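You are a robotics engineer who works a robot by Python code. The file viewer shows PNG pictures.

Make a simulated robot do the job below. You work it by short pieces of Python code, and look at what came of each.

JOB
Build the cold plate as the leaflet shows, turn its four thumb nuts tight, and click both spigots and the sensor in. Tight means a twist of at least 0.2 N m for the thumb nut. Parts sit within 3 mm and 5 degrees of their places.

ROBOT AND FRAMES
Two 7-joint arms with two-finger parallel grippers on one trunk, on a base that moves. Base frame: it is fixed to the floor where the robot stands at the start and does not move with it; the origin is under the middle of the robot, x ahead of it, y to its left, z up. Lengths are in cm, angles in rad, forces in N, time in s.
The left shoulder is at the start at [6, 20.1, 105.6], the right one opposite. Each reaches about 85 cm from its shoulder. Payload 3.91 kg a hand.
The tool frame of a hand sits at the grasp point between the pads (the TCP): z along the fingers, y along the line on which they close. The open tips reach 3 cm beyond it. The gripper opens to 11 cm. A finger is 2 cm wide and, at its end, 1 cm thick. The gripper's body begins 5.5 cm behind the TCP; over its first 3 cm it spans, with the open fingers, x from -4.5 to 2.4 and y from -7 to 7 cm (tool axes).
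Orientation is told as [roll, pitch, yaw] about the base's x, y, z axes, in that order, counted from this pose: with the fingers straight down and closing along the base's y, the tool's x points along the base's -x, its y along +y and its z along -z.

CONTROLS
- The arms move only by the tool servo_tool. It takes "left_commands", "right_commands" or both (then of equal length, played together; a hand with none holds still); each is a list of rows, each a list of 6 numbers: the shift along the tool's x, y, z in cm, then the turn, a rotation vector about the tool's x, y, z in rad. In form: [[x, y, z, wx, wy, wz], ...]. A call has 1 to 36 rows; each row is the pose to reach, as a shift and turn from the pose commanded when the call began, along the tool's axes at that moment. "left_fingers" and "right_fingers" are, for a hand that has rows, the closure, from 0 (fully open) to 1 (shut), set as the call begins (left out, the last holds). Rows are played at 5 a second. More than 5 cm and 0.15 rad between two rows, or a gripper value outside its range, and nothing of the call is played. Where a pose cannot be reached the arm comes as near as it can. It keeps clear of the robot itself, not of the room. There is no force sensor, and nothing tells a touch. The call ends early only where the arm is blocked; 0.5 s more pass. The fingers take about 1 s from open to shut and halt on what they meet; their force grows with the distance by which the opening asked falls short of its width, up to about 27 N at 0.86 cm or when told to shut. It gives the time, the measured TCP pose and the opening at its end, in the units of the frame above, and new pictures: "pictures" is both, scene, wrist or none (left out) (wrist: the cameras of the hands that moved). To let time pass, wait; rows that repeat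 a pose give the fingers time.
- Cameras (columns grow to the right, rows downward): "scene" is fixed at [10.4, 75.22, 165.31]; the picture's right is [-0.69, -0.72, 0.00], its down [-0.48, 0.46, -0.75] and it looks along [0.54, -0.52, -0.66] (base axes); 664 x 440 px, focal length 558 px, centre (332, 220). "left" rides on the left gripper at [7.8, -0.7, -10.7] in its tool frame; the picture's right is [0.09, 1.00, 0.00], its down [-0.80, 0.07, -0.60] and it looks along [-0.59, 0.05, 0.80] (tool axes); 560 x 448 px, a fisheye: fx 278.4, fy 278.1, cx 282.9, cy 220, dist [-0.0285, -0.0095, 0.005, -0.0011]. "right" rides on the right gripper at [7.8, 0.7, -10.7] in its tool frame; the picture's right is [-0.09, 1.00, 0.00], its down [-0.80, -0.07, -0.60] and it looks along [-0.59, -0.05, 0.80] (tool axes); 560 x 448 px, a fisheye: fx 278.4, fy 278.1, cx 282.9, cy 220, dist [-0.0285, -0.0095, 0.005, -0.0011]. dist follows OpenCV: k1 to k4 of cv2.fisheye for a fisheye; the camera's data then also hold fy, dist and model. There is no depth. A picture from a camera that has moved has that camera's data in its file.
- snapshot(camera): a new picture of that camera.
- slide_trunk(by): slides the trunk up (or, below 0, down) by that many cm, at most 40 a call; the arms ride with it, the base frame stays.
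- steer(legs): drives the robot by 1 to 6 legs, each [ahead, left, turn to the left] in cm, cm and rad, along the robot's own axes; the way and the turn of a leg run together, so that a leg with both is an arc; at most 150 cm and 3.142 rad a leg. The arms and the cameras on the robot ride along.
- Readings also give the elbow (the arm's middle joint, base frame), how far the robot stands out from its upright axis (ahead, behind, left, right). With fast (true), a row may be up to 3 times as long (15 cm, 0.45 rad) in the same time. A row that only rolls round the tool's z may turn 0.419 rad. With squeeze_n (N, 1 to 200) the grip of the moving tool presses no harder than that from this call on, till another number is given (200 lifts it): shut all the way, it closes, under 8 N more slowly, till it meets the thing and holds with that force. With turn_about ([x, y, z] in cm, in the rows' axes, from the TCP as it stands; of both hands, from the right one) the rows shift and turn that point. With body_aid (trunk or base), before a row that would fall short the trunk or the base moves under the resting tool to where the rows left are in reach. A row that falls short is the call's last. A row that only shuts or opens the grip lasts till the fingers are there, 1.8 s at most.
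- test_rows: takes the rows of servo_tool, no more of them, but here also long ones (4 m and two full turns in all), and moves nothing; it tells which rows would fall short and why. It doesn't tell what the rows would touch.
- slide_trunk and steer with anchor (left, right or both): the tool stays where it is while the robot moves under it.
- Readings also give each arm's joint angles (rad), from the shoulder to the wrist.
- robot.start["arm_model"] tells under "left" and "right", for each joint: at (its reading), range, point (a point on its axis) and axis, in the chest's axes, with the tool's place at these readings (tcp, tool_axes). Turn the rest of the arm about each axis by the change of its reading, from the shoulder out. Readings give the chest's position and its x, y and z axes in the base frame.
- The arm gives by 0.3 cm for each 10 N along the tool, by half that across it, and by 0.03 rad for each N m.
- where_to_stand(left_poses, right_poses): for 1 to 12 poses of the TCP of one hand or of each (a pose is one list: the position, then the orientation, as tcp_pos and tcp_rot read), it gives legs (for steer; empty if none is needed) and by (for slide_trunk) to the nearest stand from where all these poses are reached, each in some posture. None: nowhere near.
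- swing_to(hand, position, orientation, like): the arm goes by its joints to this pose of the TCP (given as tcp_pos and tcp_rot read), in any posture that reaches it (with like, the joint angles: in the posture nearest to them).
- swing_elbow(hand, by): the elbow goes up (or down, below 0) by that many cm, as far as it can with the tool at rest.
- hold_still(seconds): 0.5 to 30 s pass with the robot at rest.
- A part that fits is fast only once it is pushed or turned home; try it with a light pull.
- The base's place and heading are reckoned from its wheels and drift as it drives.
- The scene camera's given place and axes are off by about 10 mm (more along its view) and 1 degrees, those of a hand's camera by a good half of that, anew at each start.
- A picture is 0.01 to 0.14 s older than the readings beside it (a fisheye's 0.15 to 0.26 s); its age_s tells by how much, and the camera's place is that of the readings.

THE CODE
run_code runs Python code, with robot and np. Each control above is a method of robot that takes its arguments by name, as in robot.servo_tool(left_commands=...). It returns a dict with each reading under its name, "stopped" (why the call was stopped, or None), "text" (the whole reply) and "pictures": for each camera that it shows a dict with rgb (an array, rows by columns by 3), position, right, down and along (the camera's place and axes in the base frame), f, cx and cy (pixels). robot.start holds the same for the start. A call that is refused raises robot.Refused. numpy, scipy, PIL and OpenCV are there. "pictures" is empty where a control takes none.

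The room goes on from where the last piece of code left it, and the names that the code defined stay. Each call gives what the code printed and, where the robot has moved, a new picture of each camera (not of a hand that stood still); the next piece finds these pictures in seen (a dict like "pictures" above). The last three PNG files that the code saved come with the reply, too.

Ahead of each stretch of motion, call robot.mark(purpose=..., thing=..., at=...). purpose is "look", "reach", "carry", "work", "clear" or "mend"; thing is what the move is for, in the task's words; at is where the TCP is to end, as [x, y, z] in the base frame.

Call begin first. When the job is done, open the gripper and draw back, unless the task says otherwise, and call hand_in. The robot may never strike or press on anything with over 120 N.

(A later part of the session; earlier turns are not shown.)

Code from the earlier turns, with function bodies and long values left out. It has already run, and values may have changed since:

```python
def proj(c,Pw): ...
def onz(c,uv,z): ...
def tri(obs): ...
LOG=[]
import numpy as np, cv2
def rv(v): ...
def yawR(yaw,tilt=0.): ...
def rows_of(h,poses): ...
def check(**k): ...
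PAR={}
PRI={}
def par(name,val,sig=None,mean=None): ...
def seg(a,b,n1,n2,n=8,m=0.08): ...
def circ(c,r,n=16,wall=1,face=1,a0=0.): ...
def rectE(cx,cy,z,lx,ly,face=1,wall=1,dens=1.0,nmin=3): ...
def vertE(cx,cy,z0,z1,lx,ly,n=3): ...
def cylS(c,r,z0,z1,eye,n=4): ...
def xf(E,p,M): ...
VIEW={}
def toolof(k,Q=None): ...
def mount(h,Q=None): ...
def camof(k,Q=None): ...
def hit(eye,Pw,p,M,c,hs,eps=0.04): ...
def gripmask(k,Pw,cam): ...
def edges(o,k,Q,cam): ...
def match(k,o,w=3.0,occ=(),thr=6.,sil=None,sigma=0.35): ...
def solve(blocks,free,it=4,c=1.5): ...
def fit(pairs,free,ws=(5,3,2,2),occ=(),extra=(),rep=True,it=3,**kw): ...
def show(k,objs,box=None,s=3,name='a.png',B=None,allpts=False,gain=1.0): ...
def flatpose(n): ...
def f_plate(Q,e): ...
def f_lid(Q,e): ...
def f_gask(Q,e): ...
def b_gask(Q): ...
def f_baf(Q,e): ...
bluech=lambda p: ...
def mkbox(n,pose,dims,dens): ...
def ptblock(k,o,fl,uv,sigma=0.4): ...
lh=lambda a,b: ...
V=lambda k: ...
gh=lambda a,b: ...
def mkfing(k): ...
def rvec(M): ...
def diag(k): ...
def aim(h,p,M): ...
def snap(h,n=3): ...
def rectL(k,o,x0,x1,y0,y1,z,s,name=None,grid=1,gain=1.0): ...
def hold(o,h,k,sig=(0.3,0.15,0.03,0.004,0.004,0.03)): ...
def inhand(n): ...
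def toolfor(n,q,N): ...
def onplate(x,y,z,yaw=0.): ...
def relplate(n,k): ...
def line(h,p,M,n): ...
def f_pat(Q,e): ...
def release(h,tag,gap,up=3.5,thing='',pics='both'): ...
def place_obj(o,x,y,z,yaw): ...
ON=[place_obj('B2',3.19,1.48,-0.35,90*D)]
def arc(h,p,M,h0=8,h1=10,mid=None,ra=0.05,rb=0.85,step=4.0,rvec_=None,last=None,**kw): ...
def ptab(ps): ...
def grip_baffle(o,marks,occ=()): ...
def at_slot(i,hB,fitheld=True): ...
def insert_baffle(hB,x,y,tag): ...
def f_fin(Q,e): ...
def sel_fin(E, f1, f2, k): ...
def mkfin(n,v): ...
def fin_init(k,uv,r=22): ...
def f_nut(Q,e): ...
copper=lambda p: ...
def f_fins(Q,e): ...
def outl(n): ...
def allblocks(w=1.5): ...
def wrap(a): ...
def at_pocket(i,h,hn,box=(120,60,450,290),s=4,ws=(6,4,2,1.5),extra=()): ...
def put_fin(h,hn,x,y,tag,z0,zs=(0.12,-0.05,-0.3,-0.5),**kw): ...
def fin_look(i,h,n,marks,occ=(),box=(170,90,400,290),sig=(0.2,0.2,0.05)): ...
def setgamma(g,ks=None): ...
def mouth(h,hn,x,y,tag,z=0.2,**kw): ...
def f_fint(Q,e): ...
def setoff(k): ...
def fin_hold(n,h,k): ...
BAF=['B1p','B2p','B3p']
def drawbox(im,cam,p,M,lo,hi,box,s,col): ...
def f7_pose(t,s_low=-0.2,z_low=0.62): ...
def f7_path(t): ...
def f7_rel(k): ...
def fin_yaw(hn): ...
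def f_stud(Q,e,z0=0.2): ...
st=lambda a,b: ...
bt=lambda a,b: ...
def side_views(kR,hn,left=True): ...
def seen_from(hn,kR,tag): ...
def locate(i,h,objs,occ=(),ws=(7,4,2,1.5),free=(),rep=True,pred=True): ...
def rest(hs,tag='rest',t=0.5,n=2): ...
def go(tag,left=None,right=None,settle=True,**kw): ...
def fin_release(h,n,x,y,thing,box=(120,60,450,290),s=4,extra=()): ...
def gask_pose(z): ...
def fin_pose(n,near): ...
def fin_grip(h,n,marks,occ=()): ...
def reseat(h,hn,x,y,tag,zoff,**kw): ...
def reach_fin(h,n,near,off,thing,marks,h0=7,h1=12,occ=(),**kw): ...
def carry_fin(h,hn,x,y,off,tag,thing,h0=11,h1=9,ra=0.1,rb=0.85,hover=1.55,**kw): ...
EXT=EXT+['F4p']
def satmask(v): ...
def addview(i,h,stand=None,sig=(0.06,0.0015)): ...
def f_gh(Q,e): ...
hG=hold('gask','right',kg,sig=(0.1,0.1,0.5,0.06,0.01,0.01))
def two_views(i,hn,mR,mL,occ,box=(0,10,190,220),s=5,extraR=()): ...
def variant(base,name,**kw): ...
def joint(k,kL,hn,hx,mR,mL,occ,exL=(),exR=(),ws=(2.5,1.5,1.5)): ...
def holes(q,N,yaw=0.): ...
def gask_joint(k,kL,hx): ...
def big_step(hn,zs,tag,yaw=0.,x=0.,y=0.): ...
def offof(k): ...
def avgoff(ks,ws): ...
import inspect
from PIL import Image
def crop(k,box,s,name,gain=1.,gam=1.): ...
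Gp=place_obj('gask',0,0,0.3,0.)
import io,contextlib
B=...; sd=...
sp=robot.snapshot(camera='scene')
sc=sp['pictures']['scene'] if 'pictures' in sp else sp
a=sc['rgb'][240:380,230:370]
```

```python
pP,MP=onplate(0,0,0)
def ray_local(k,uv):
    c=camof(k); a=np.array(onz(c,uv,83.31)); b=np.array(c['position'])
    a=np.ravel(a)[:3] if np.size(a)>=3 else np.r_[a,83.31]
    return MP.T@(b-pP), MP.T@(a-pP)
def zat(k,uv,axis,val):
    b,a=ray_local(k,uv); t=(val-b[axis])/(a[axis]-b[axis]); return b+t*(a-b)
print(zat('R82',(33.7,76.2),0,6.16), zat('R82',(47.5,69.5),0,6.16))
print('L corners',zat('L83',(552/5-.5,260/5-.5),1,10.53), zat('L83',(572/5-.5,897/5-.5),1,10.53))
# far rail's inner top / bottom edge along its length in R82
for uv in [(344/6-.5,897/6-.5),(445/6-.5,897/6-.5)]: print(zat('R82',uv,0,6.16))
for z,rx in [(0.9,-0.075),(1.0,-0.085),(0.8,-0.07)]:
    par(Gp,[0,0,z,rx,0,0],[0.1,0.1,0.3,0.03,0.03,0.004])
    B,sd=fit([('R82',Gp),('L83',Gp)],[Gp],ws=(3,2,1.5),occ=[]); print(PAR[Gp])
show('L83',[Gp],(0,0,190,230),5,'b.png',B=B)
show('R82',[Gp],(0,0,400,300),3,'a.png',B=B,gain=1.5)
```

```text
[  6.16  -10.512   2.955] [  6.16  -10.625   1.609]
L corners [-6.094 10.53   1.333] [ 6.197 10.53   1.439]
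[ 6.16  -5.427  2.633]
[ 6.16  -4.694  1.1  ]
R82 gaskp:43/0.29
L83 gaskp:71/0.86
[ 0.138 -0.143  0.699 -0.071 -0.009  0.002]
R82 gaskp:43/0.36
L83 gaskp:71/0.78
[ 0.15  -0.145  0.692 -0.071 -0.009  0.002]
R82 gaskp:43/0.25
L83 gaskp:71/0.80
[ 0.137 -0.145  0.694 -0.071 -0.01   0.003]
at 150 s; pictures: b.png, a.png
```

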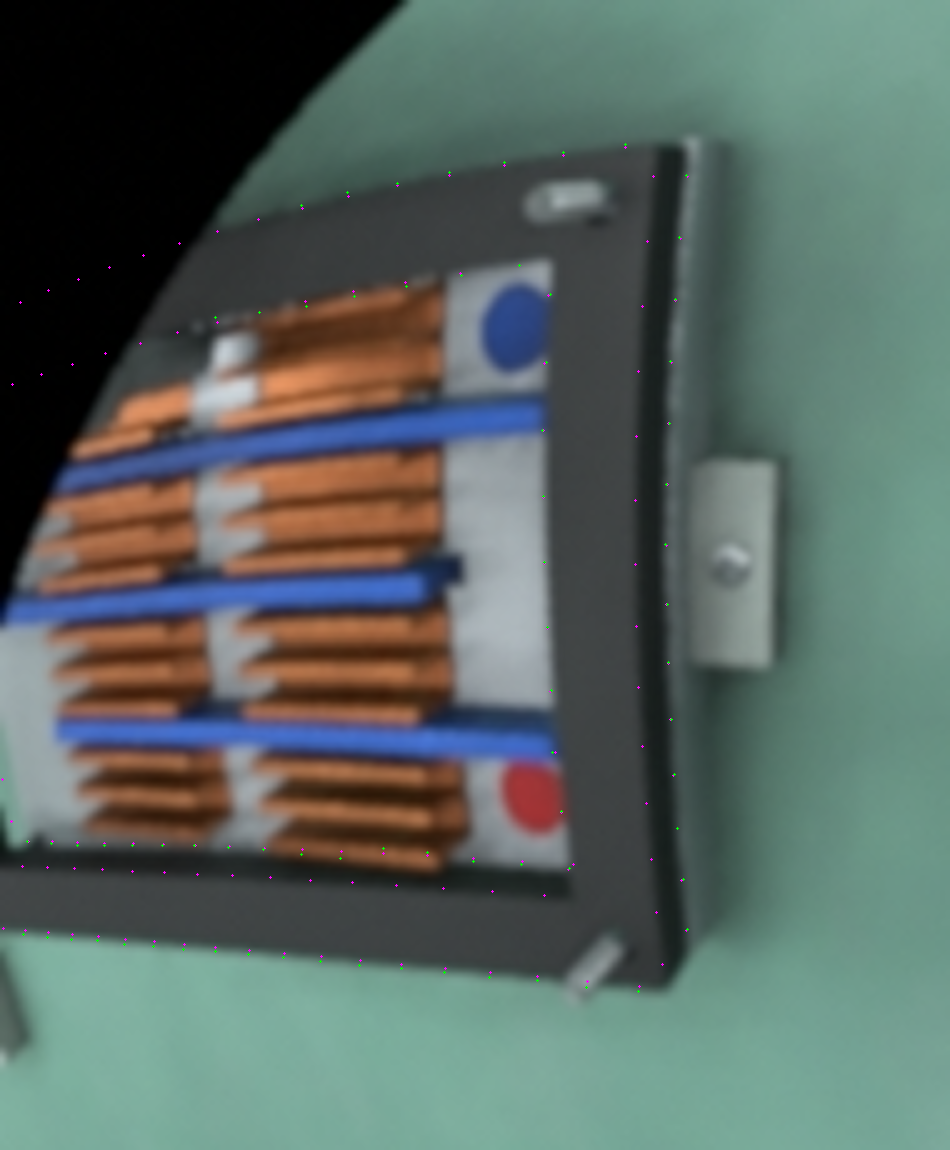

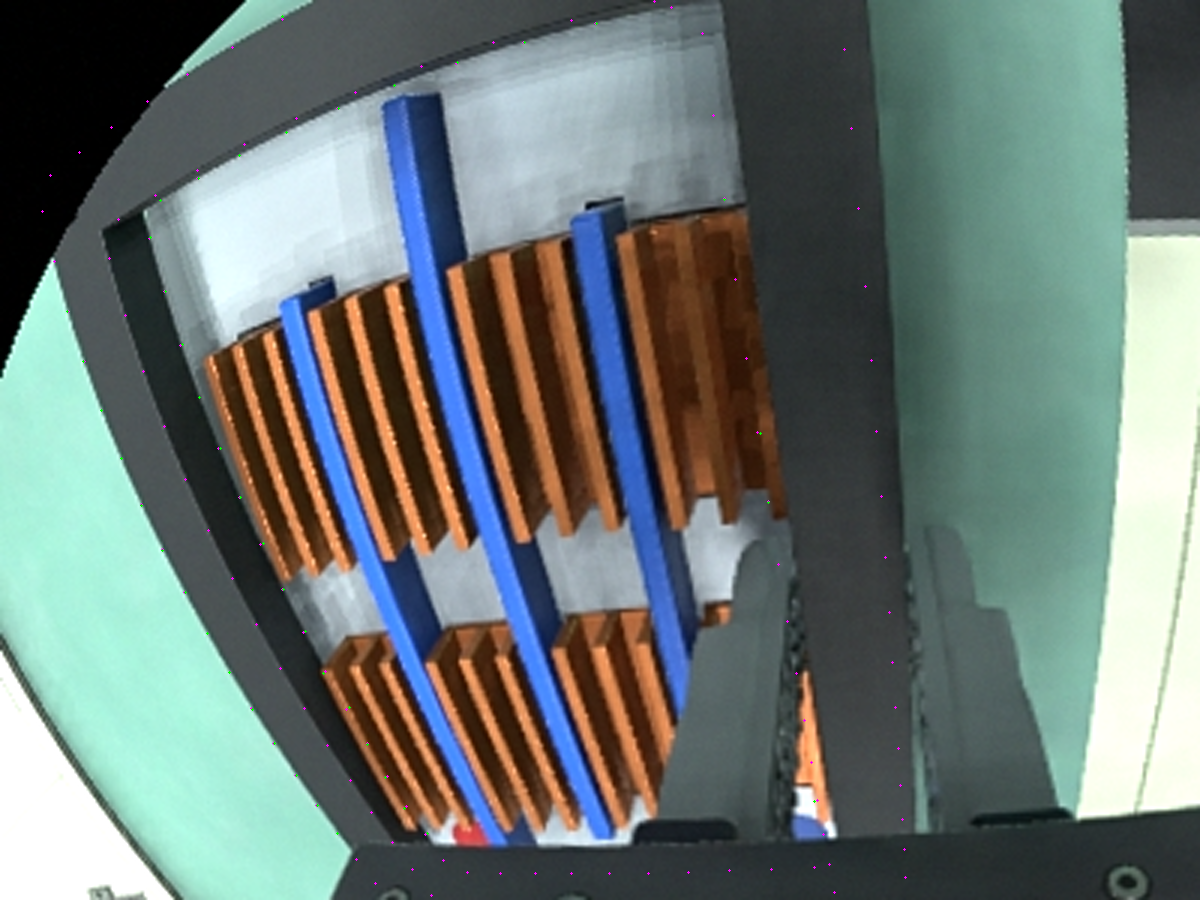

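```python
par(Gp,[-0.1,0,1.05,-0.085,0.017,-0.016],[0.3,0.3,0.4,0.03,0.03,0.02])
def gfit(k,kL,ws=(3,2,1.5,1.5)):
    for w in ws:
        Bs=[match(k,o,w,ON+[Gp]) for o in ['plate','pat']+EXT]+[match(k,Gp,w,ON)]+[match(kL,o,w,ON+[Gp]) for o in ['plate','rack','N1','stud']+BAF]+[match(kL,Gp,w,ON)]
        Bs=[b for b in Bs if b]; sd=solve(Bs,['n'+k,'n'+kL,Gp],it=2)
    print([(b['k'],b['o'],len(b['I']),round(float(np.median(np.abs(b['f'](PAR)))*.35*1.48),2)) for b in Bs])
    print(PAR[Gp],sd[Gp]); holes(PAR[Gp][:3],rv(PAR[Gp][3:])); return Bs
Bs=gfit('R82','L83')
show('L83',[Gp,'stud'],(0,0,190,230),5,'b.png',B=Bs)
show('R82',[Gp]+BAF,(0,0,400,300),3,'a.png',B=Bs,gain=1.5)
crop('L83',(95,25,145,60),20,'c.png',1.5,0.7)
p,M=toolof('R82'); print('tool local',MP.T@(p-pP), rvec(MP.T@M@yawR(np.pi/2).T))
```

```text
[('R82', 'pat', 14, 0.3), ('R82', 'B1p', 15, 0.41), ('R82', 'B2p', 22, 1.29), ('R82', 'B3p', 23, 1.8), ('R82', 'F8p', 27, 0.34), ('R82', 'F5p', 41, 0.36), ('R82', 'F6p', 41, 0.28), ('R82', 'F7p', 38, 0.23), ('R82', 'F2p', 31, 0.25), ('R82', 'F3p', 38, 0.35), ('R82', 'F4p', 30, 0.09), ('R82', 'gaskp', 42, 0.31), ('L83', 'plate', 26, 0.35), ('L83', 'rack', 48, 0.12), ('L83', 'N1', 36, 0.29), ('L83', 'stud', 19, 0.51), ('L83', 'B1p', 35, 0.46), ('L83', 'B2p', 51, 0.31), ('L83', 'B3p', 40, 0.26), ('L83', 'gaskp', 54, 0.75)]
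[-0.091 -0.006  1.08  -0.085  0.02  -0.018] [0.008 0.012 0.026 0.002 0.003 0.001]
  [[0.1, -0.18, -0.04], [-0.29, -0.1, 1.93]]
  [[0.11, 0.09, 0.23], [-0.29, 0.17, 2.2]]
tool local [-7.337  0.154  4.152] [ 0.002 -0.003  0.002]
at 150 s; pictures: b.png, a.png, c.png
```

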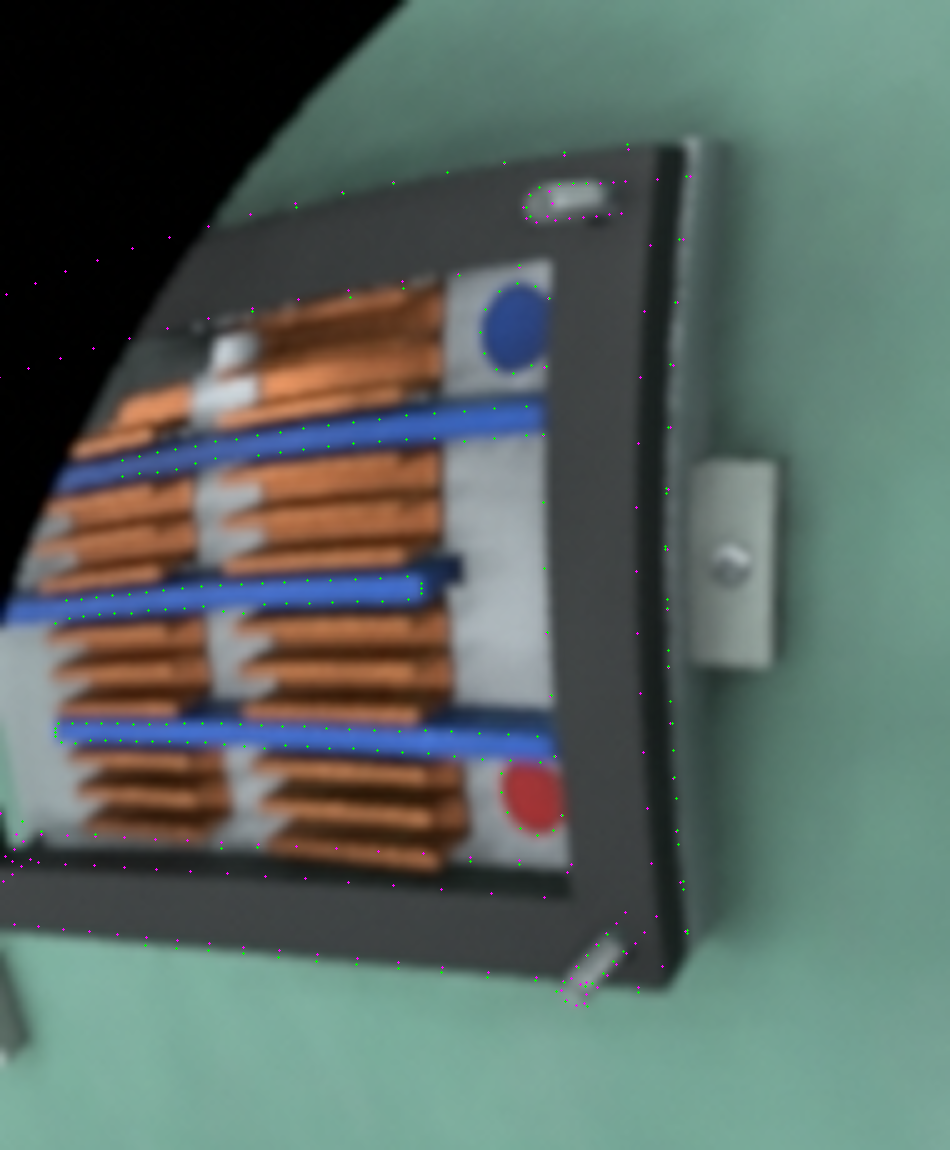

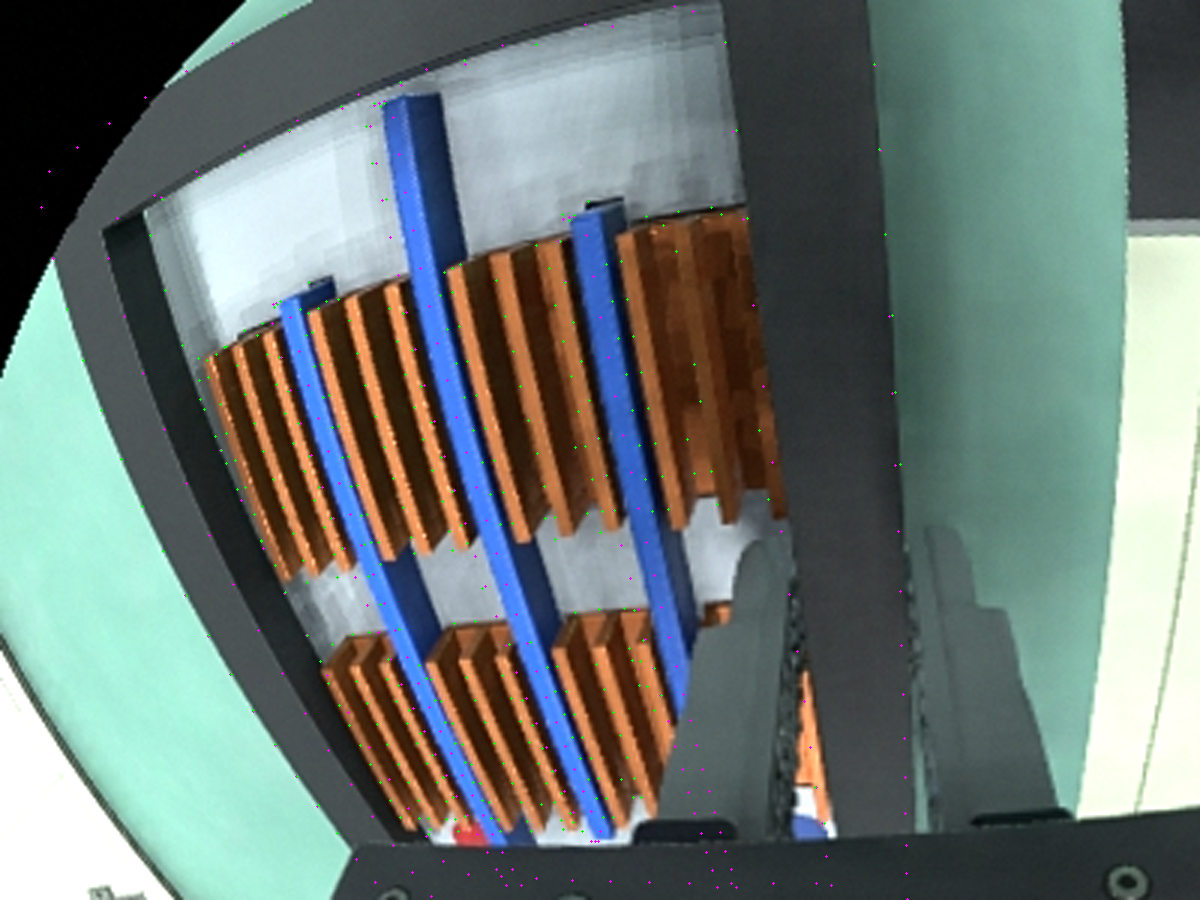

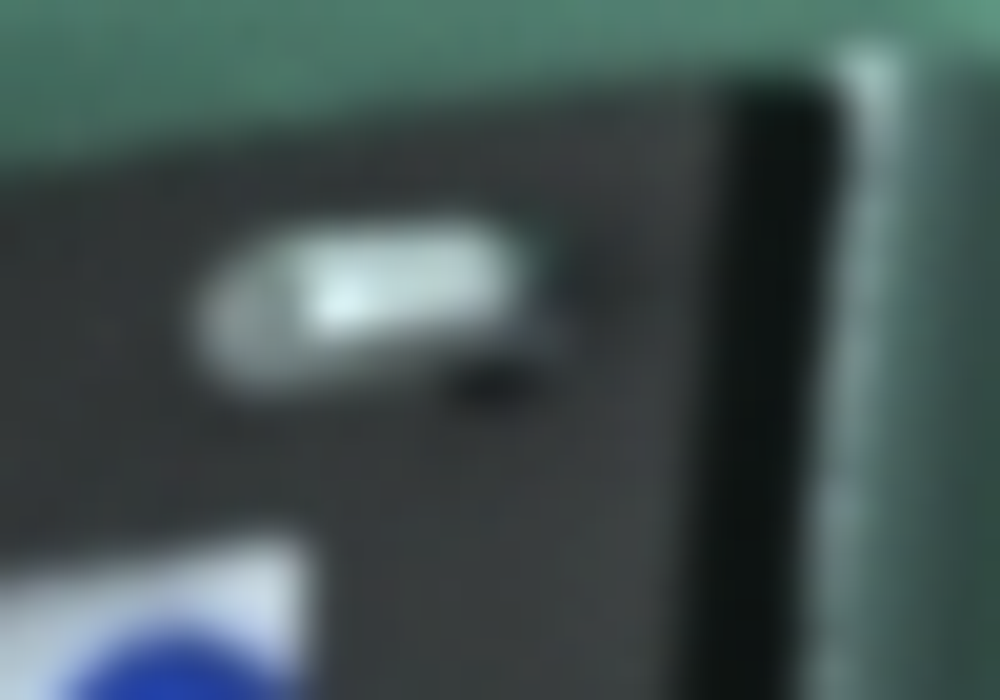

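```python
robot.mark(purpose='mend',thing='gasket: ease off and line its right holes up with the studs',at=[54.7,29.4,87.7])
avgoff(['R78','R80'],[0.3,0.7])
PAR[hG]=np.array([0.162,-7.134,3.181,0,0.002,0.004])
i=big_step(hG,[0.8,1.25],'Gease',x=0.03,y=-0.02,yaw=0.002)
k,B,sd=locate(i,'right',['plate','pat']+EXT,occ=ON+[Gp],ws=(6,4,2,1.5))
kL=snap('left',3); PAR['n'+kL]=PAR['nL83'].copy()
par(Gp,[0,0,1.25,-0.085,0.01,-0.008],[0.3,0.3,0.4,0.03,0.03,0.02])
Bs=gfit(k,kL,ws=(5,4,3,2,1.5,1.5))
show(kL,[Gp,'stud'],(0,0,190,230),5,'b.png',B=Bs)
show(k,[Gp],(0,0,400,300),3,'a.png',B=Bs,gain=1.5)
p,M=toolof(k); print('tool local',MP.T@(p-pP), rvec(MP.T@M@yawR(np.pi/2).T))
```

```text
off [-0.135  0.054  0.056] [-0.004  0.003 -0.003]
84 Gease right n 3 tcp [54.52 29.44 87.47] rot [-0.005 -0.006  1.502] err [-0.132  0.235 -0.216] [-0.001 -0.003 -0.007] gap 1.9 q [-0.824, 1.108, 0.267, 1.534, -0.567, 0.899, -0.073] zc 105.54
R84 pat:28/0.22 B1p:28/0.47 B2p:43/0.14 B3p:50/0.18 F8p:39/0.23 F5p:58/0.21 F6p:58/0.22 F7p:57/0.26 F1p:4/0.38 F2p:37/0.17 F3p:57/0.19 F4p:57/0.17
R84 true- cam [-0.23  0.06 -0.15] [-2.3  0.2  1.4] | read [ 0.02 -0.12  0.01] [-2.3 -0.3 -0.7] | cmd [-0.12  0.12 -0.21] [-3.3 -3.3 -7.2]
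[('R84', 'pat', 28, 0.21), ('R84', 'B1p', 28, 0.47), ('R84', 'B2p', 43, 0.13), ('R84', 'B3p', 50, 0.17), ('R84', 'F8p', 38, 0.2), ('R84', 'F5p', 58, 0.2), ('R84', 'F6p', 58, 0.22), ('R84', 'F7p', 57, 0.27), ('R84', 'F1p', 2, 0.64), ('R84', 'F2p', 38, 0.18), ('R84', 'F3p', 57, 0.2), ('R84', 'F4p', 57, 0.17), ('R84', 'gaskp', 45, 0.2), ('L85', 'plate', 31, 0.71), ('L85', 'rack', 47, 0.12), ('L85', 'N1', 33, 0.22), ('L85', 'stud', 20, 0.78), ('L85', 'B1p', 35, 0.46), ('L85', 'B2p', 51, 0.33), ('L85', 'B3p', 40, 0.27), ('L85', 'gaskp', 62, 0.27)]
[ 0.071 -0.065  0.999 -0.081 -0.003 -0.002] [0.006 0.01  0.022 0.001 0.003 0.001]
  [[0.09, -0.12, 0.08], [0.05, -0.04, 1.95]]
  [[0.09, -0.09, 0.05], [0.05, -0.02, 1.91]]
tool local [-7.086  0.149  4.157] [ 0.003 -0.006  0.004]
at 151 s; pictures: scene, b.png, a.png
```

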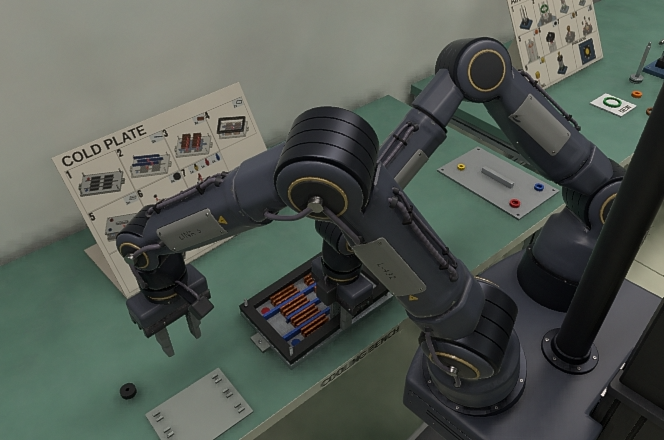

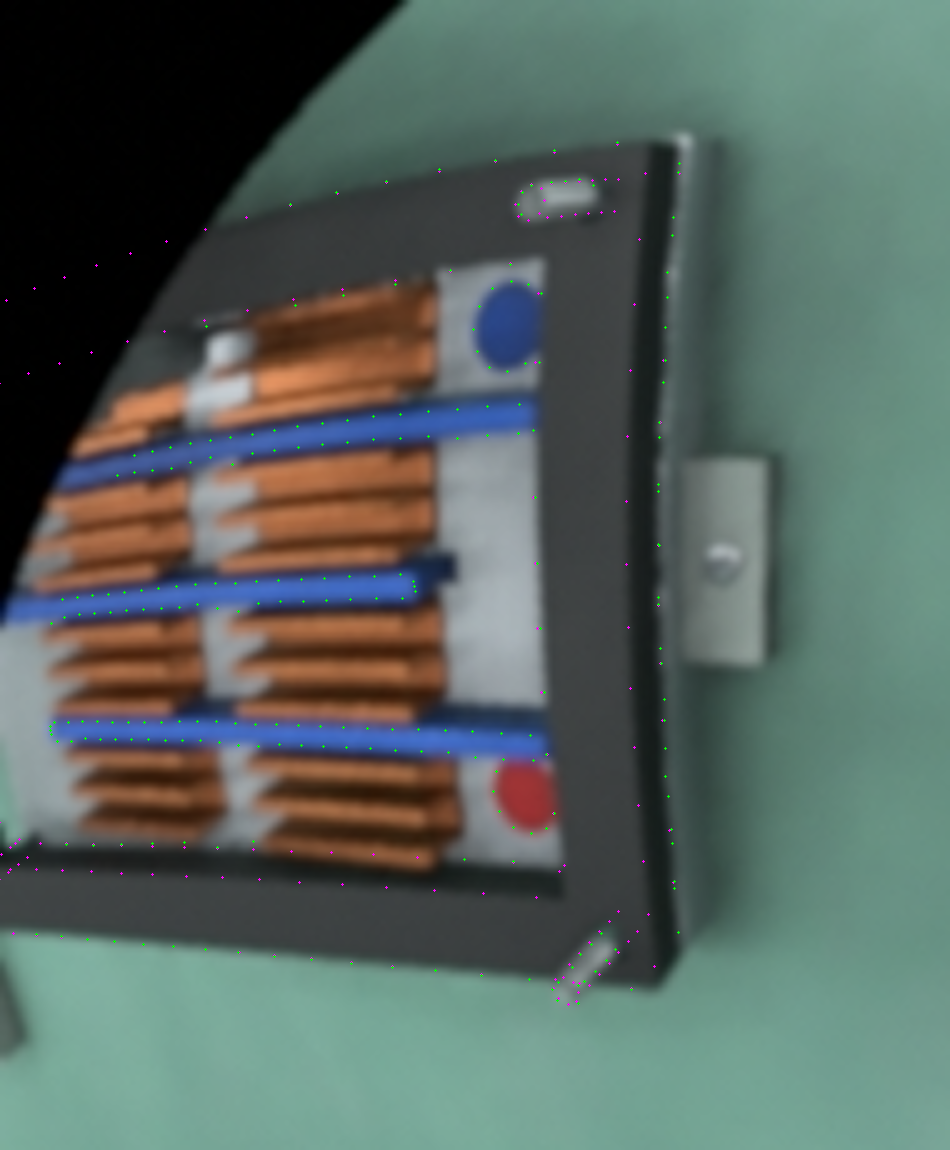

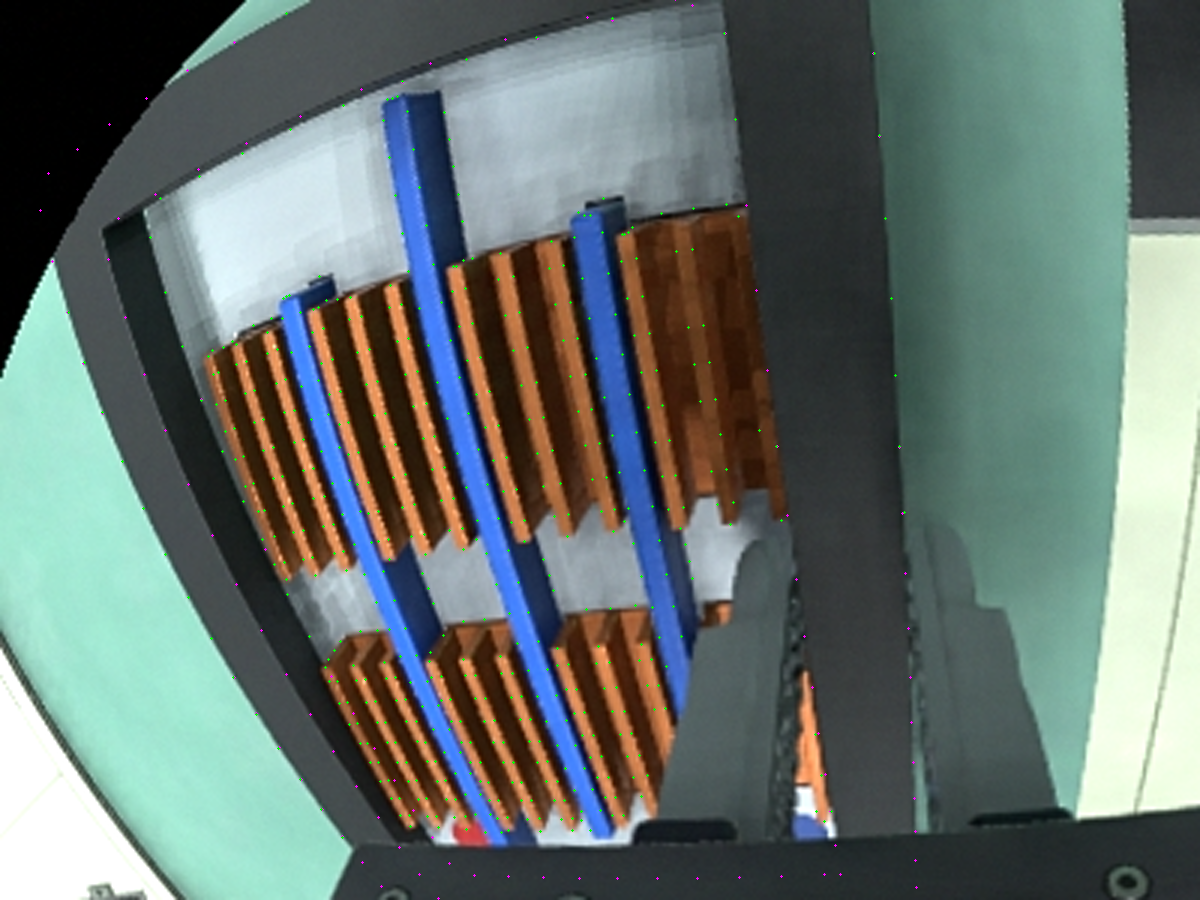

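```python
prev=None
for j,L in enumerate(LOG):
    r=L['r']
    try:
        if j>=60:
            c=L['cmd']['right']; rr=r['right'] if 'right' in r else r
            print(j,L['tag'], np.round(c[0],2), {a:r[a] for a in r if 'tcp_pos' in a and 'right' in a})
    except Exception as e: print(j,e, list(r.keys())); break
# best views of each stud
best={}
for k in VIEW:
    if k[0] not in 'RL': continue
    try: c=camof(k)
    except Exception: continue
    for sx in (1,-1):
        for sy in (1,-1):
            a=onplate(7.1*sx,11.5*sy,0)[0]; b=onplate(7.1*sx,11.5*sy,3.3)[0]
            uv=np.array(proj(c,np.array([a,b])))
            uv=uv.reshape(2,-1)[:,:2]
            if np.all((uv[:,0]>15)&(uv[:,0]<545)&(uv[:,1]>10)&(uv[:,1]<265)) and np.hypot(*(uv[1]-[283,220]))<275:
                best.setdefault((sx,sy),[]).append((round(float(np.linalg.norm(uv[0]-uv[1])),1),k,uv.mean(0).round()))
for s in best: print(s,sorted(best[s],key=lambda t:-t[0])[:6])
```

```text
60 F2carry [ 90.33 -26.41  91.89] {'right_tcp_pos': [90.11, -26.51, 91.86]}
61 F2in [ 90.33 -26.41  91.89] {'right_tcp_pos': [90.11, -26.49, 91.86]}
62 F2rel [ 90.33 -26.41  91.89] {'right_tcp_pos': [90.11, -26.5, 91.84]}
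63 F3down [ 90.33 -26.41  91.89] {'right_tcp_pos': [90.12, -26.49, 91.86]}
64 F3grip [ 90.33 -26.41  91.89] {'right_tcp_pos': [90.12, -26.49, 91.85]}
65 F3carry [ 90.33 -26.41  91.89] {'right_tcp_pos': [90.12, -26.5, 91.85]}
66 F3in [ 90.33 -26.41  91.89] {'right_tcp_pos': [90.08, -26.53, 91.86]}
67 F3rel [ 90.33 -26.41  91.89] {'right_tcp_pos': [90.12, -26.51, 91.85]}
68 F4down [ 90.33 -26.41  91.89] {'right_tcp_pos': [90.12, -26.53, 91.84]}
69 F4grip [ 90.33 -26.41  91.89] {'right_tcp_pos': [90.12, -26.53, 91.85]}
70 F4carry [ 90.33 -26.41  91.89] {'right_tcp_pos': [90.12, -26.5, 91.85]}
71 F4in [ 90.33 -26.41  91.89] {'right_tcp_pos': [90.1, -26.5, 91.86]}
72 F4rel [ 90.33 -26.41  91.89] {'right_tcp_pos': [90.12, -26.51, 91.85]}
73 Gdown [ 90.44 -26.26  85.2 ] {'right_tcp_pos': [90.46, -26.24, 85.28]}
74 Ggrip [ 90.39 -26.42  85.16] {'right_tcp_pos': [90.31, -26.33, 85.24]}
75 Glift [ 90.39 -26.42  88.16] {'right_tcp_pos': [90.28, -26.4, 88.28]}
76 Gcarry [54.7  29.34 90.34] {'right_tcp_pos': [54.61, 29.4, 90.29]}
77 snap [54.7  29.34 90.34] {'right_tcp_pos': [54.61, 29.4, 90.29]}
78 Gmouth [54.72 29.25 90.04] {'right_tcp_pos': [54.59, 29.14, 90.0]}
79 snap [54.72 29.25 90.04] {'right_tcp_pos': [54.59, 29.14, 90.0]}
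80 Gon [54.67 29.31 89.38] {'right_tcp_pos': [54.61, 29.47, 89.46]}
81 snap [54.67 29.31 89.38] {'right_tcp_pos': [54.61, 29.47, 89.46]}
82 Gdown2 [54.64 29.27 86.54] {'right_tcp_pos': [54.52, 29.45, 87.46]}
83 snap [54.64 29.27 86.54] {'right_tcp_pos': [54.52, 29.45, 87.46]}
84 Gease [54.65 29.21 87.69] {'right_tcp_pos': [54.52, 29.44, 87.47]}
85 snap [54.65 29.21 87.69] {'right_tcp_pos': [54.52, 29.44, 87.47]}
(1, -1) [(46.8, 'R50', array([177., 224.])), (46.6, 'R48', array([177., 224.])), (46.6, 'R49', array([175., 222.])), (46.1, 'R46', array([179., 218.])), (45.3, 'R43', array([178., 205.])), (42.2, 'R51', array([178., 188.]))]
(-1, 1) [(37.7, 'L56', array([421., 192.])), (36.5, 'L61', array([438., 139.])), (36.4, 'R28', array([515., 167.])), (36.3, 'L66', array([455.,  79.])), (36.2, 'L55', array([419., 190.])), (35.6, 'R27', array([513., 163.]))]
(-1, -1) [(51.9, 'R41', array([498.,  90.])), (51.4, 'R42', array([501.,  88.])), (37.0, 'L56', array([ 46., 165.])), (36.9, 'R28', array([147., 183.])), (36.0, 'L55', array([ 51., 165.])), (35.6, 'R33', array([132., 128.]))]
(1, 1) [(41.7, 'R49', array([487., 201.])), (41.7, 'R50', array([489., 202.])), (41.6, 'R48', array([488., 201.])), (41.2, 'R46', array([488., 198.])), (40.6, 'R43', array([486., 186.])), (38.9, 'R51', array([478., 170.]))]
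at 151 s; pictures: none, as the robot has not moved
```

```python
def tile(items,name,s=8,gam=0.8):
    ims=[]
    for k,(u,v),hw in items:
        a=np.asarray(camof(k)['rgb'] if k[0] in 'RL' else VIEW[k]['c']['rgb'],float)
        u=int(u);v=int(v)
        a=np.pad(a,((60,60),(60,60),(0,0)))[v+60-hw:v+60+hw,u+60-hw:u+60+hw]
        a=np.clip(255*(a/255)**gam,0,255).astype(np.uint8)
        ims.append(np.array(Image.fromarray(a).resize((560,560),Image.BICUBIC)))
    while len(ims)%2: ims.append(ims[0]*0)
    Image.fromarray(np.vstack([np.hstack(ims[j:j+2]) for j in range(0,len(ims),2)])).save(name)
tile([('R50',(177,224),35),('R41',(498,90),35),('R49',(487,201),35),('R28',(147,183),35)],'a.png')
for k in ['R76','R78','R80']:
    p,M=toolof(k); print(k,MP.T@(p-pP), rvec(MP.T@M@yawR(np.pi/2).T), offof(k)[0])
crop('R80',(0,0,400,300),3,'b.png',1.5,0.7)
```

```text
R76 [-7.157  0.235  6.964] [-0.003 -0.001 -0.006] [-0.221  0.086 -0.069]
R78 [-7.061  0.07   6.814] [ 0.001 -0.     0.001] [-0.157  0.001  0.081]
R80 [-7.087  0.207  6.123] [-0.001  0.007  0.003] [-0.125  0.076  0.045]
at 151 s; pictures: a.png, b.png
```

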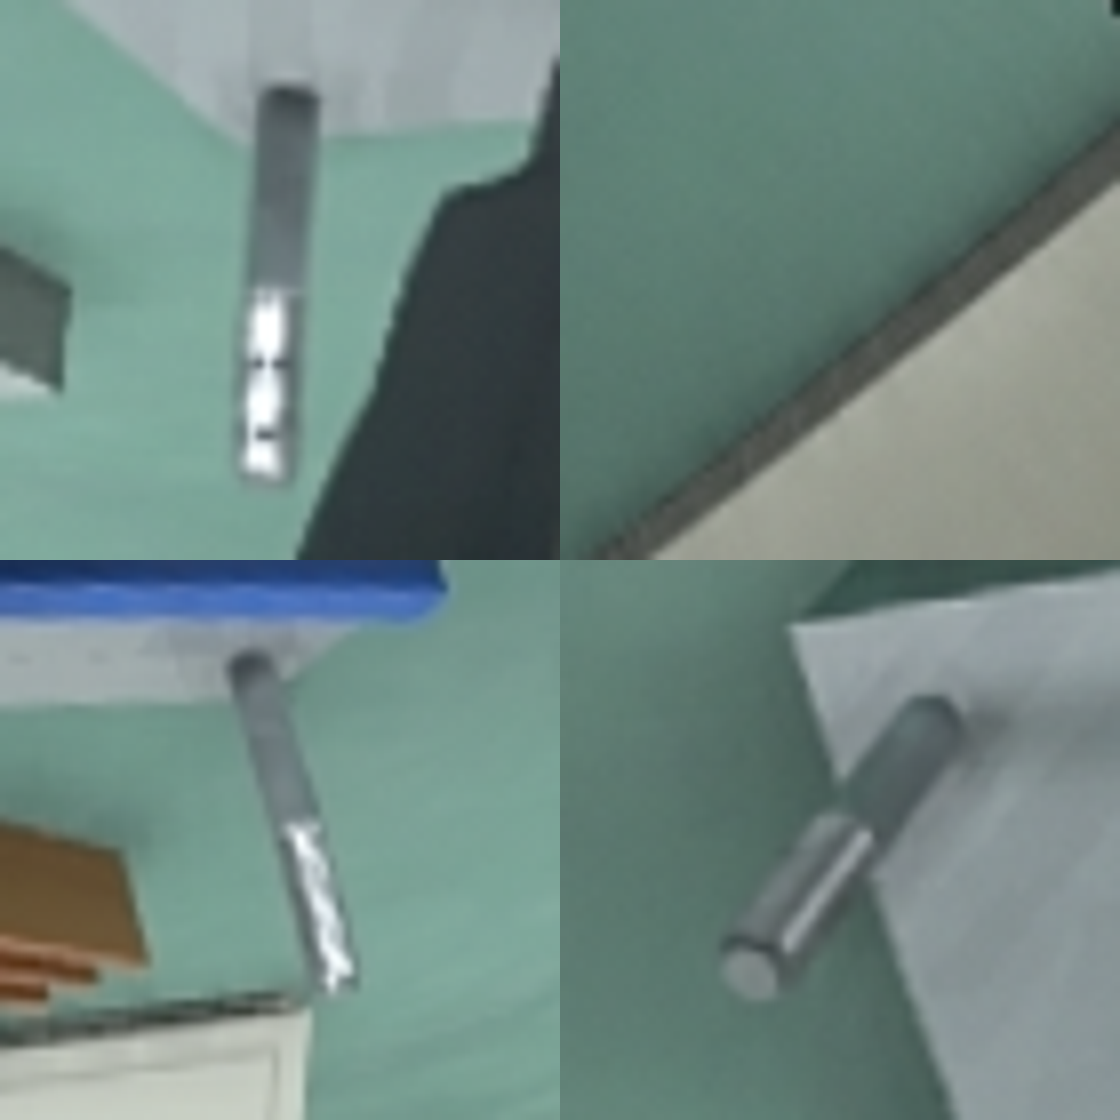

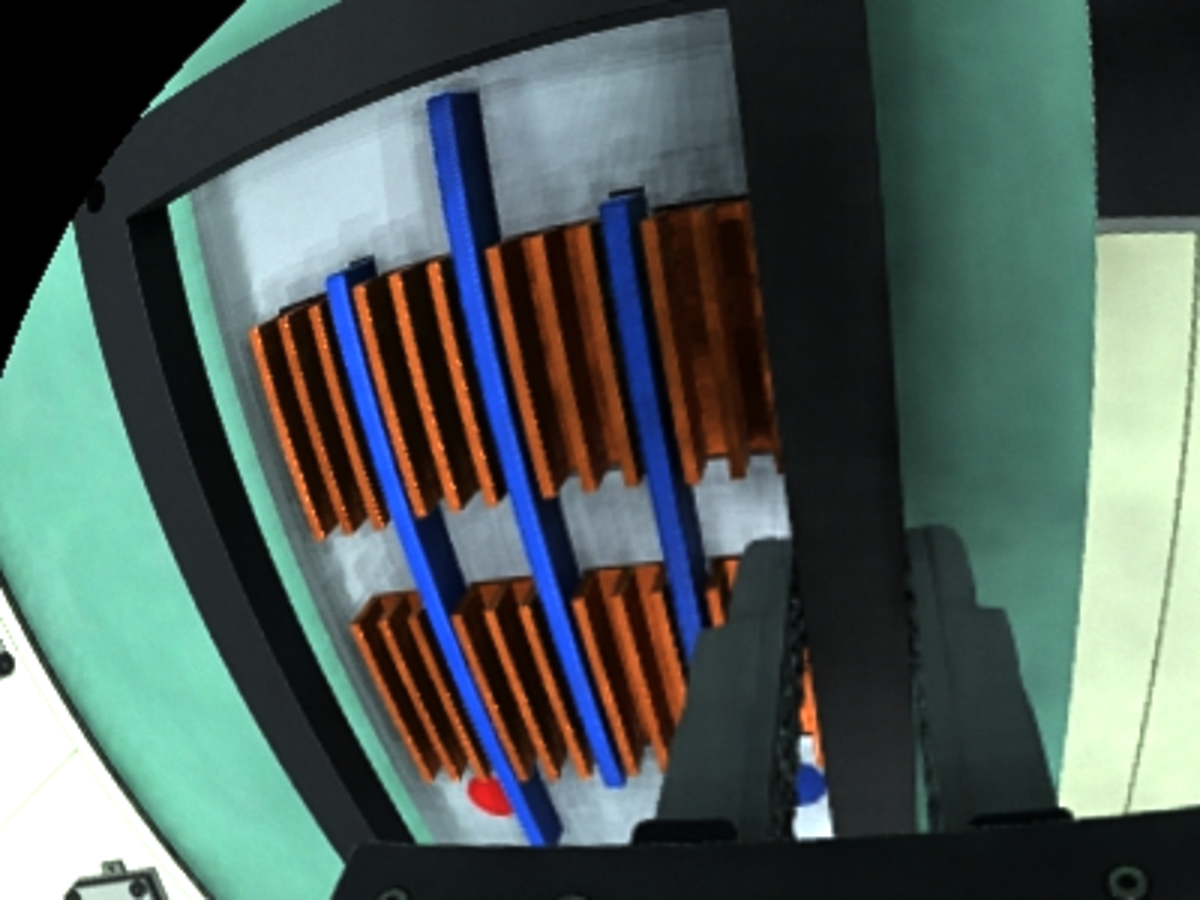

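```python
robot.mark(purpose='mend',thing='gasket: centre its right holes and ease it past the seam of the studs',at=[54.6,29.4,87.1])
i=big_step(hG,[1.1,0.85,0.65],'Gtry',x=-0.04,y=0.04,yaw=-0.002)
def gmeas(i,z,rx,L=True):
    k=addview('right',i) if False else None
    k,B,sd=locate(i,'right',['plate','pat']+EXT,occ=ON+[Gp],ws=(6,4,3,2,1.5))
    kL=snap('left',3); PAR['n'+kL]=PAR['nL85'].copy()
    p,M=toolof(k); pl=MP.T@(p-pP); print('tool local',pl, rvec(MP.T@M@yawR(np.pi/2).T))
    z=pl[2]-3.16; rx=-max(z,0)/12.4
    par(Gp,[0,0,z,rx,0,0],[0.3,0.3,0.4,0.03,0.03,0.02])
    Bs=gfit(k,kL,ws=(4,3,2,1.5,1.5))
    show(kL,[Gp,'stud'],(0,0,190,230),5,'b.png',B=Bs)
    show(k,[Gp],(0,0,400,300),3,'a.png',B=Bs,gain=1.5)
    return k,kL
k,kL=gmeas(i,0,0)
```

```text
86 Gtry right n 4 tcp [54.52 29.44 87.51] rot [-0.003 -0.006  1.502] err [-0.05   0.206  0.16 ] [ 0.002 -0.005 -0.007] gap 1.9 q [-0.824, 1.112, 0.269, 1.529, -0.565, 0.901, -0.077] zc 105.69
R86 pat:28/0.21 B1p:28/0.41 B2p:43/0.15 B3p:50/0.19 F8p:42/0.29 F5p:58/0.15 F6p:58/0.18 F7p:57/0.23 F1p:2/0.23 F2p:41/0.18 F3p:58/0.16 F4p:57/0.12
R86 true- cam [-0.11  0.   -0.04] [-2.4 -1.  -0.3] | read [ 0.02 -0.11 -0.  ] [-2.1 -0.2 -0.7] | cmd [-0.03  0.1   0.16] [-0.6 -5.4 -7.4]
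tool local [-7.084  0.147  4.205] [ 0.004 -0.003  0.004]
[('R86', 'pat', 28, 0.18), ('R86', 'B1p', 28, 0.42), ('R86', 'B2p', 43, 0.14), ('R86', 'B3p', 50, 0.2), ('R86', 'F8p', 42, 0.28), ('R86', 'F5p', 58, 0.16), ('R86', 'F6p', 58, 0.18), ('R86', 'F7p', 57, 0.22), ('R86', 'F1p', 2, 0.34), ('R86', 'F2p', 41, 0.18), ('R86', 'F3p', 58, 0.15), ('R86', 'F4p', 57, 0.13), ('R86', 'gaskp', 44, 0.19), ('L87', 'plate', 32, 0.95), ('L87', 'rack', 47, 0.09), ('L87', 'N1', 37, 0.28), ('L87', 'stud', 21, 0.56), ('L87', 'B1p', 35, 0.51), ('L87', 'B2p', 51, 0.33), ('L87', 'B3p', 40, 0.27), ('L87', 'gaskp', 63, 0.3)]
[ 0.066 -0.064  1.005 -0.081 -0.001 -0.002] [0.007 0.01  0.023 0.001 0.003 0.001]
  [[0.09, -0.11, 0.08], [0.05, -0.04, 1.95]]
  [[0.09, -0.09, 0.06], [0.05, -0.01, 1.93]]
at 152 s; pictures: scene, b.png, a.png
```

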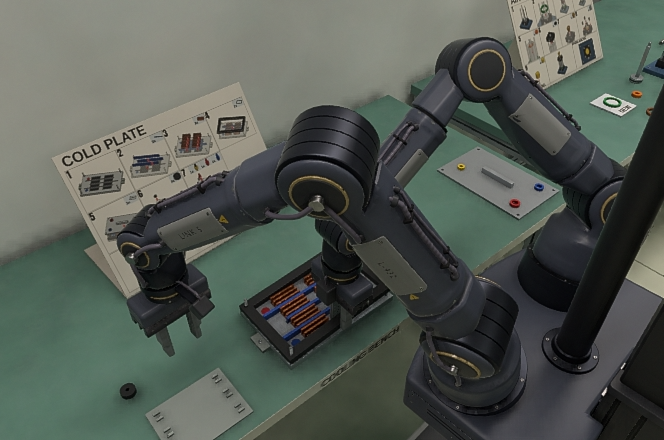

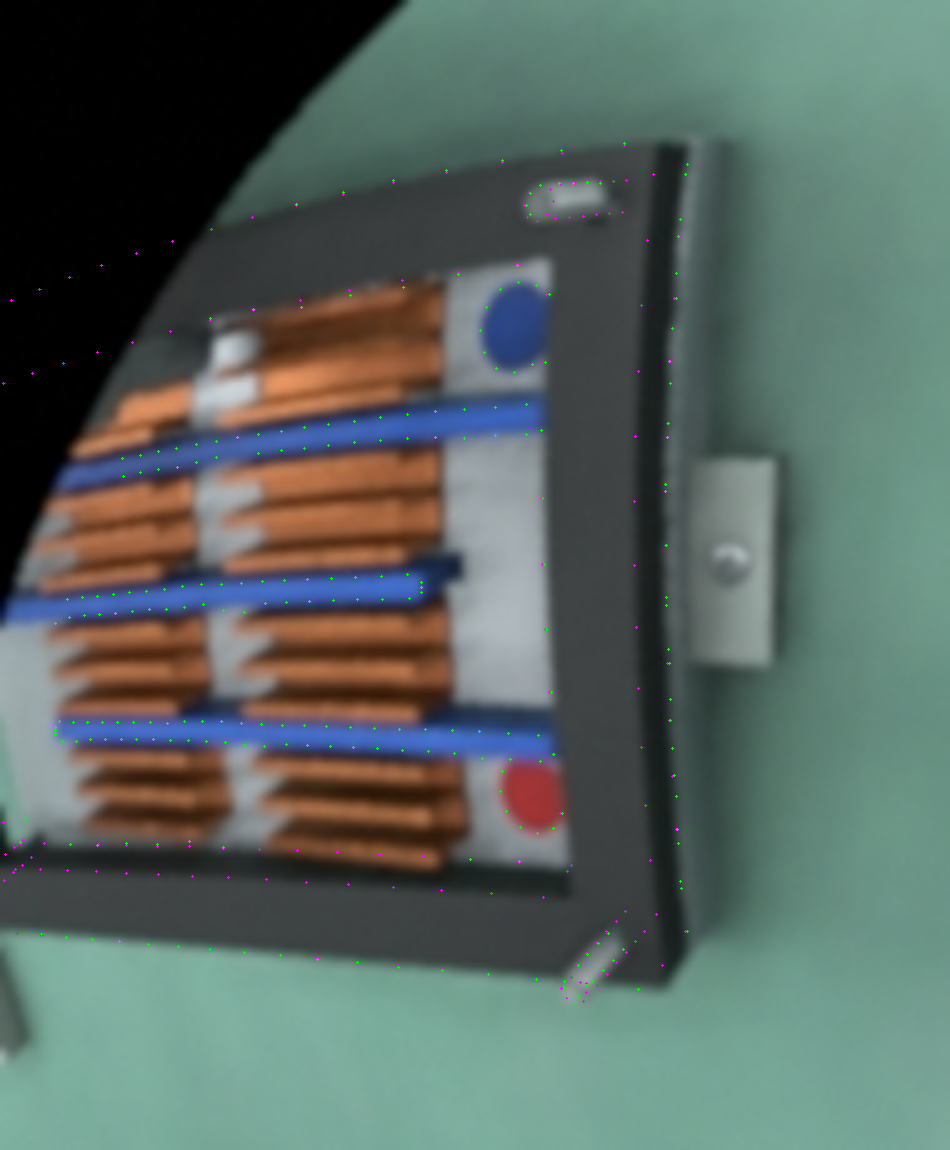

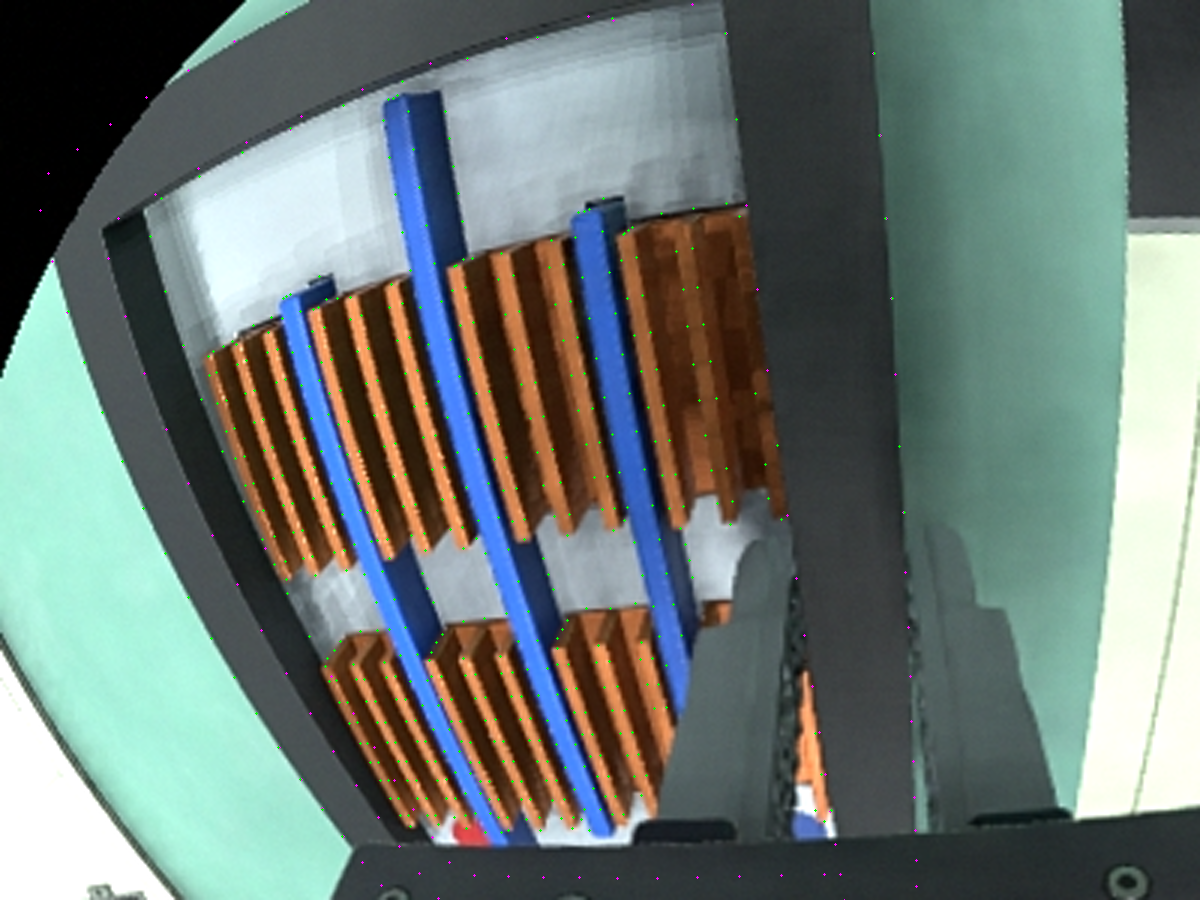

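```python
def nomoff(): avgoff(['R78','R80'],[0.3,0.7]); PAR[hG]=np.array([0.162,-7.134,3.181,0,0.002,0.004])
nomoff()
def gstep(pts,tag):
    return go(tag,right=[aim('right',*toolfor(hG,*onplate(x,y,z,0.))) for x,y,z in pts])
robot.mark(purpose='mend',thing='gasket: nudge it free on the studs and press it down',at=[54.6,29.4,86.4])
i=gstep([(-0.12,0.0,0.7),(-0.25,0.0,0.5)],'Gnudge')
zr=LOG[i]['r']['right_tcp_pos'][2]
if zr<87.3:
    i=gstep([(-0.05,-0.02,0.2),(0,-0.02,-0.15)],'Gseat')
k,kL=gmeas(i,0,0)
```

```text
off [-0.135  0.054  0.056] [-0.004  0.003 -0.003]
88 Gnudge right n 3 tcp [54.47 29.43 87.13] rot [-0.007 -0.018  1.504] err [0.095 0.17  0.194] [ 0.011 -0.006 -0.003] gap 1.91 q [-0.826, 1.112, 0.264, 1.546, -0.574, 0.871, -0.066] zc 105.67
89 Gseat right n 3 tcp [54.52 29.26 86.55] rot [-0.006 -0.014  1.505] err [-0.103  0.038  0.264] [ 0.007 -0.005 -0.002] gap 1.91 q [-0.822, 1.124, 0.26, 1.543, -0.576, 0.864, -0.07] zc 105.67
R89 pat:28/0.17 B1p:29/0.36 B2p:39/0.23 B3p:47/0.17 F8p:46/0.32 F5p:57/0.18 F6p:58/0.21 F7p:57/0.18 F2p:37/0.21 F3p:47/0.18 F4p:47/0.14
R89 true- cam [-0.16  0.1  -0.05] [-1.8  0.8 -1.6] | read [-0.11  0.03  0.  ] [ 1.2  1.1 -2.4] | cmd [-0.22  0.07  0.27] [ 8.1 -3.4 -4. ]
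tool local [-7.215  0.098  3.249] [ 0.015 -0.005  0.005]
[('R89', 'pat', 28, 0.18), ('R89', 'B1p', 29, 0.37), ('R89', 'B2p', 39, 0.23), ('R89', 'B3p', 47, 0.17), ('R89', 'F8p', 56, 0.32), ('R89', 'F5p', 57, 0.2), ('R89', 'F6p', 58, 0.21), ('R89', 'F7p', 57, 0.18), ('R89', 'F1p', 2, 0.47), ('R89', 'F2p', 37, 0.2), ('R89', 'F3p', 47, 0.17), ('R89', 'F4p', 47, 0.15), ('R89', 'gaskp', 40, 0.2), ('L90', 'plate', 22, 0.31), ('L90', 'rack', 47, 0.1), ('L90', 'N1', 35, 0.25), ('L90', 'stud', 21, 0.68), ('L90', 'B1p', 35, 0.42), ('L90', 'B2p', 51, 0.36), ('L90', 'B3p', 40, 0.25), ('L90', 'gaskp', 61, 0.34)]
[-0.069 -0.007  0.073 -0.004 -0.003  0.002] [0.007 0.01  0.022 0.001 0.003 0.001]
  [[-0.1, 0.01, 0.04], [-0.04, 0.01, 0.15]]
  [[-0.1, -0.02, -0.0], [-0.04, -0.02, 0.1]]
at 153 s; pictures: scene, right, b.png, a.png
```

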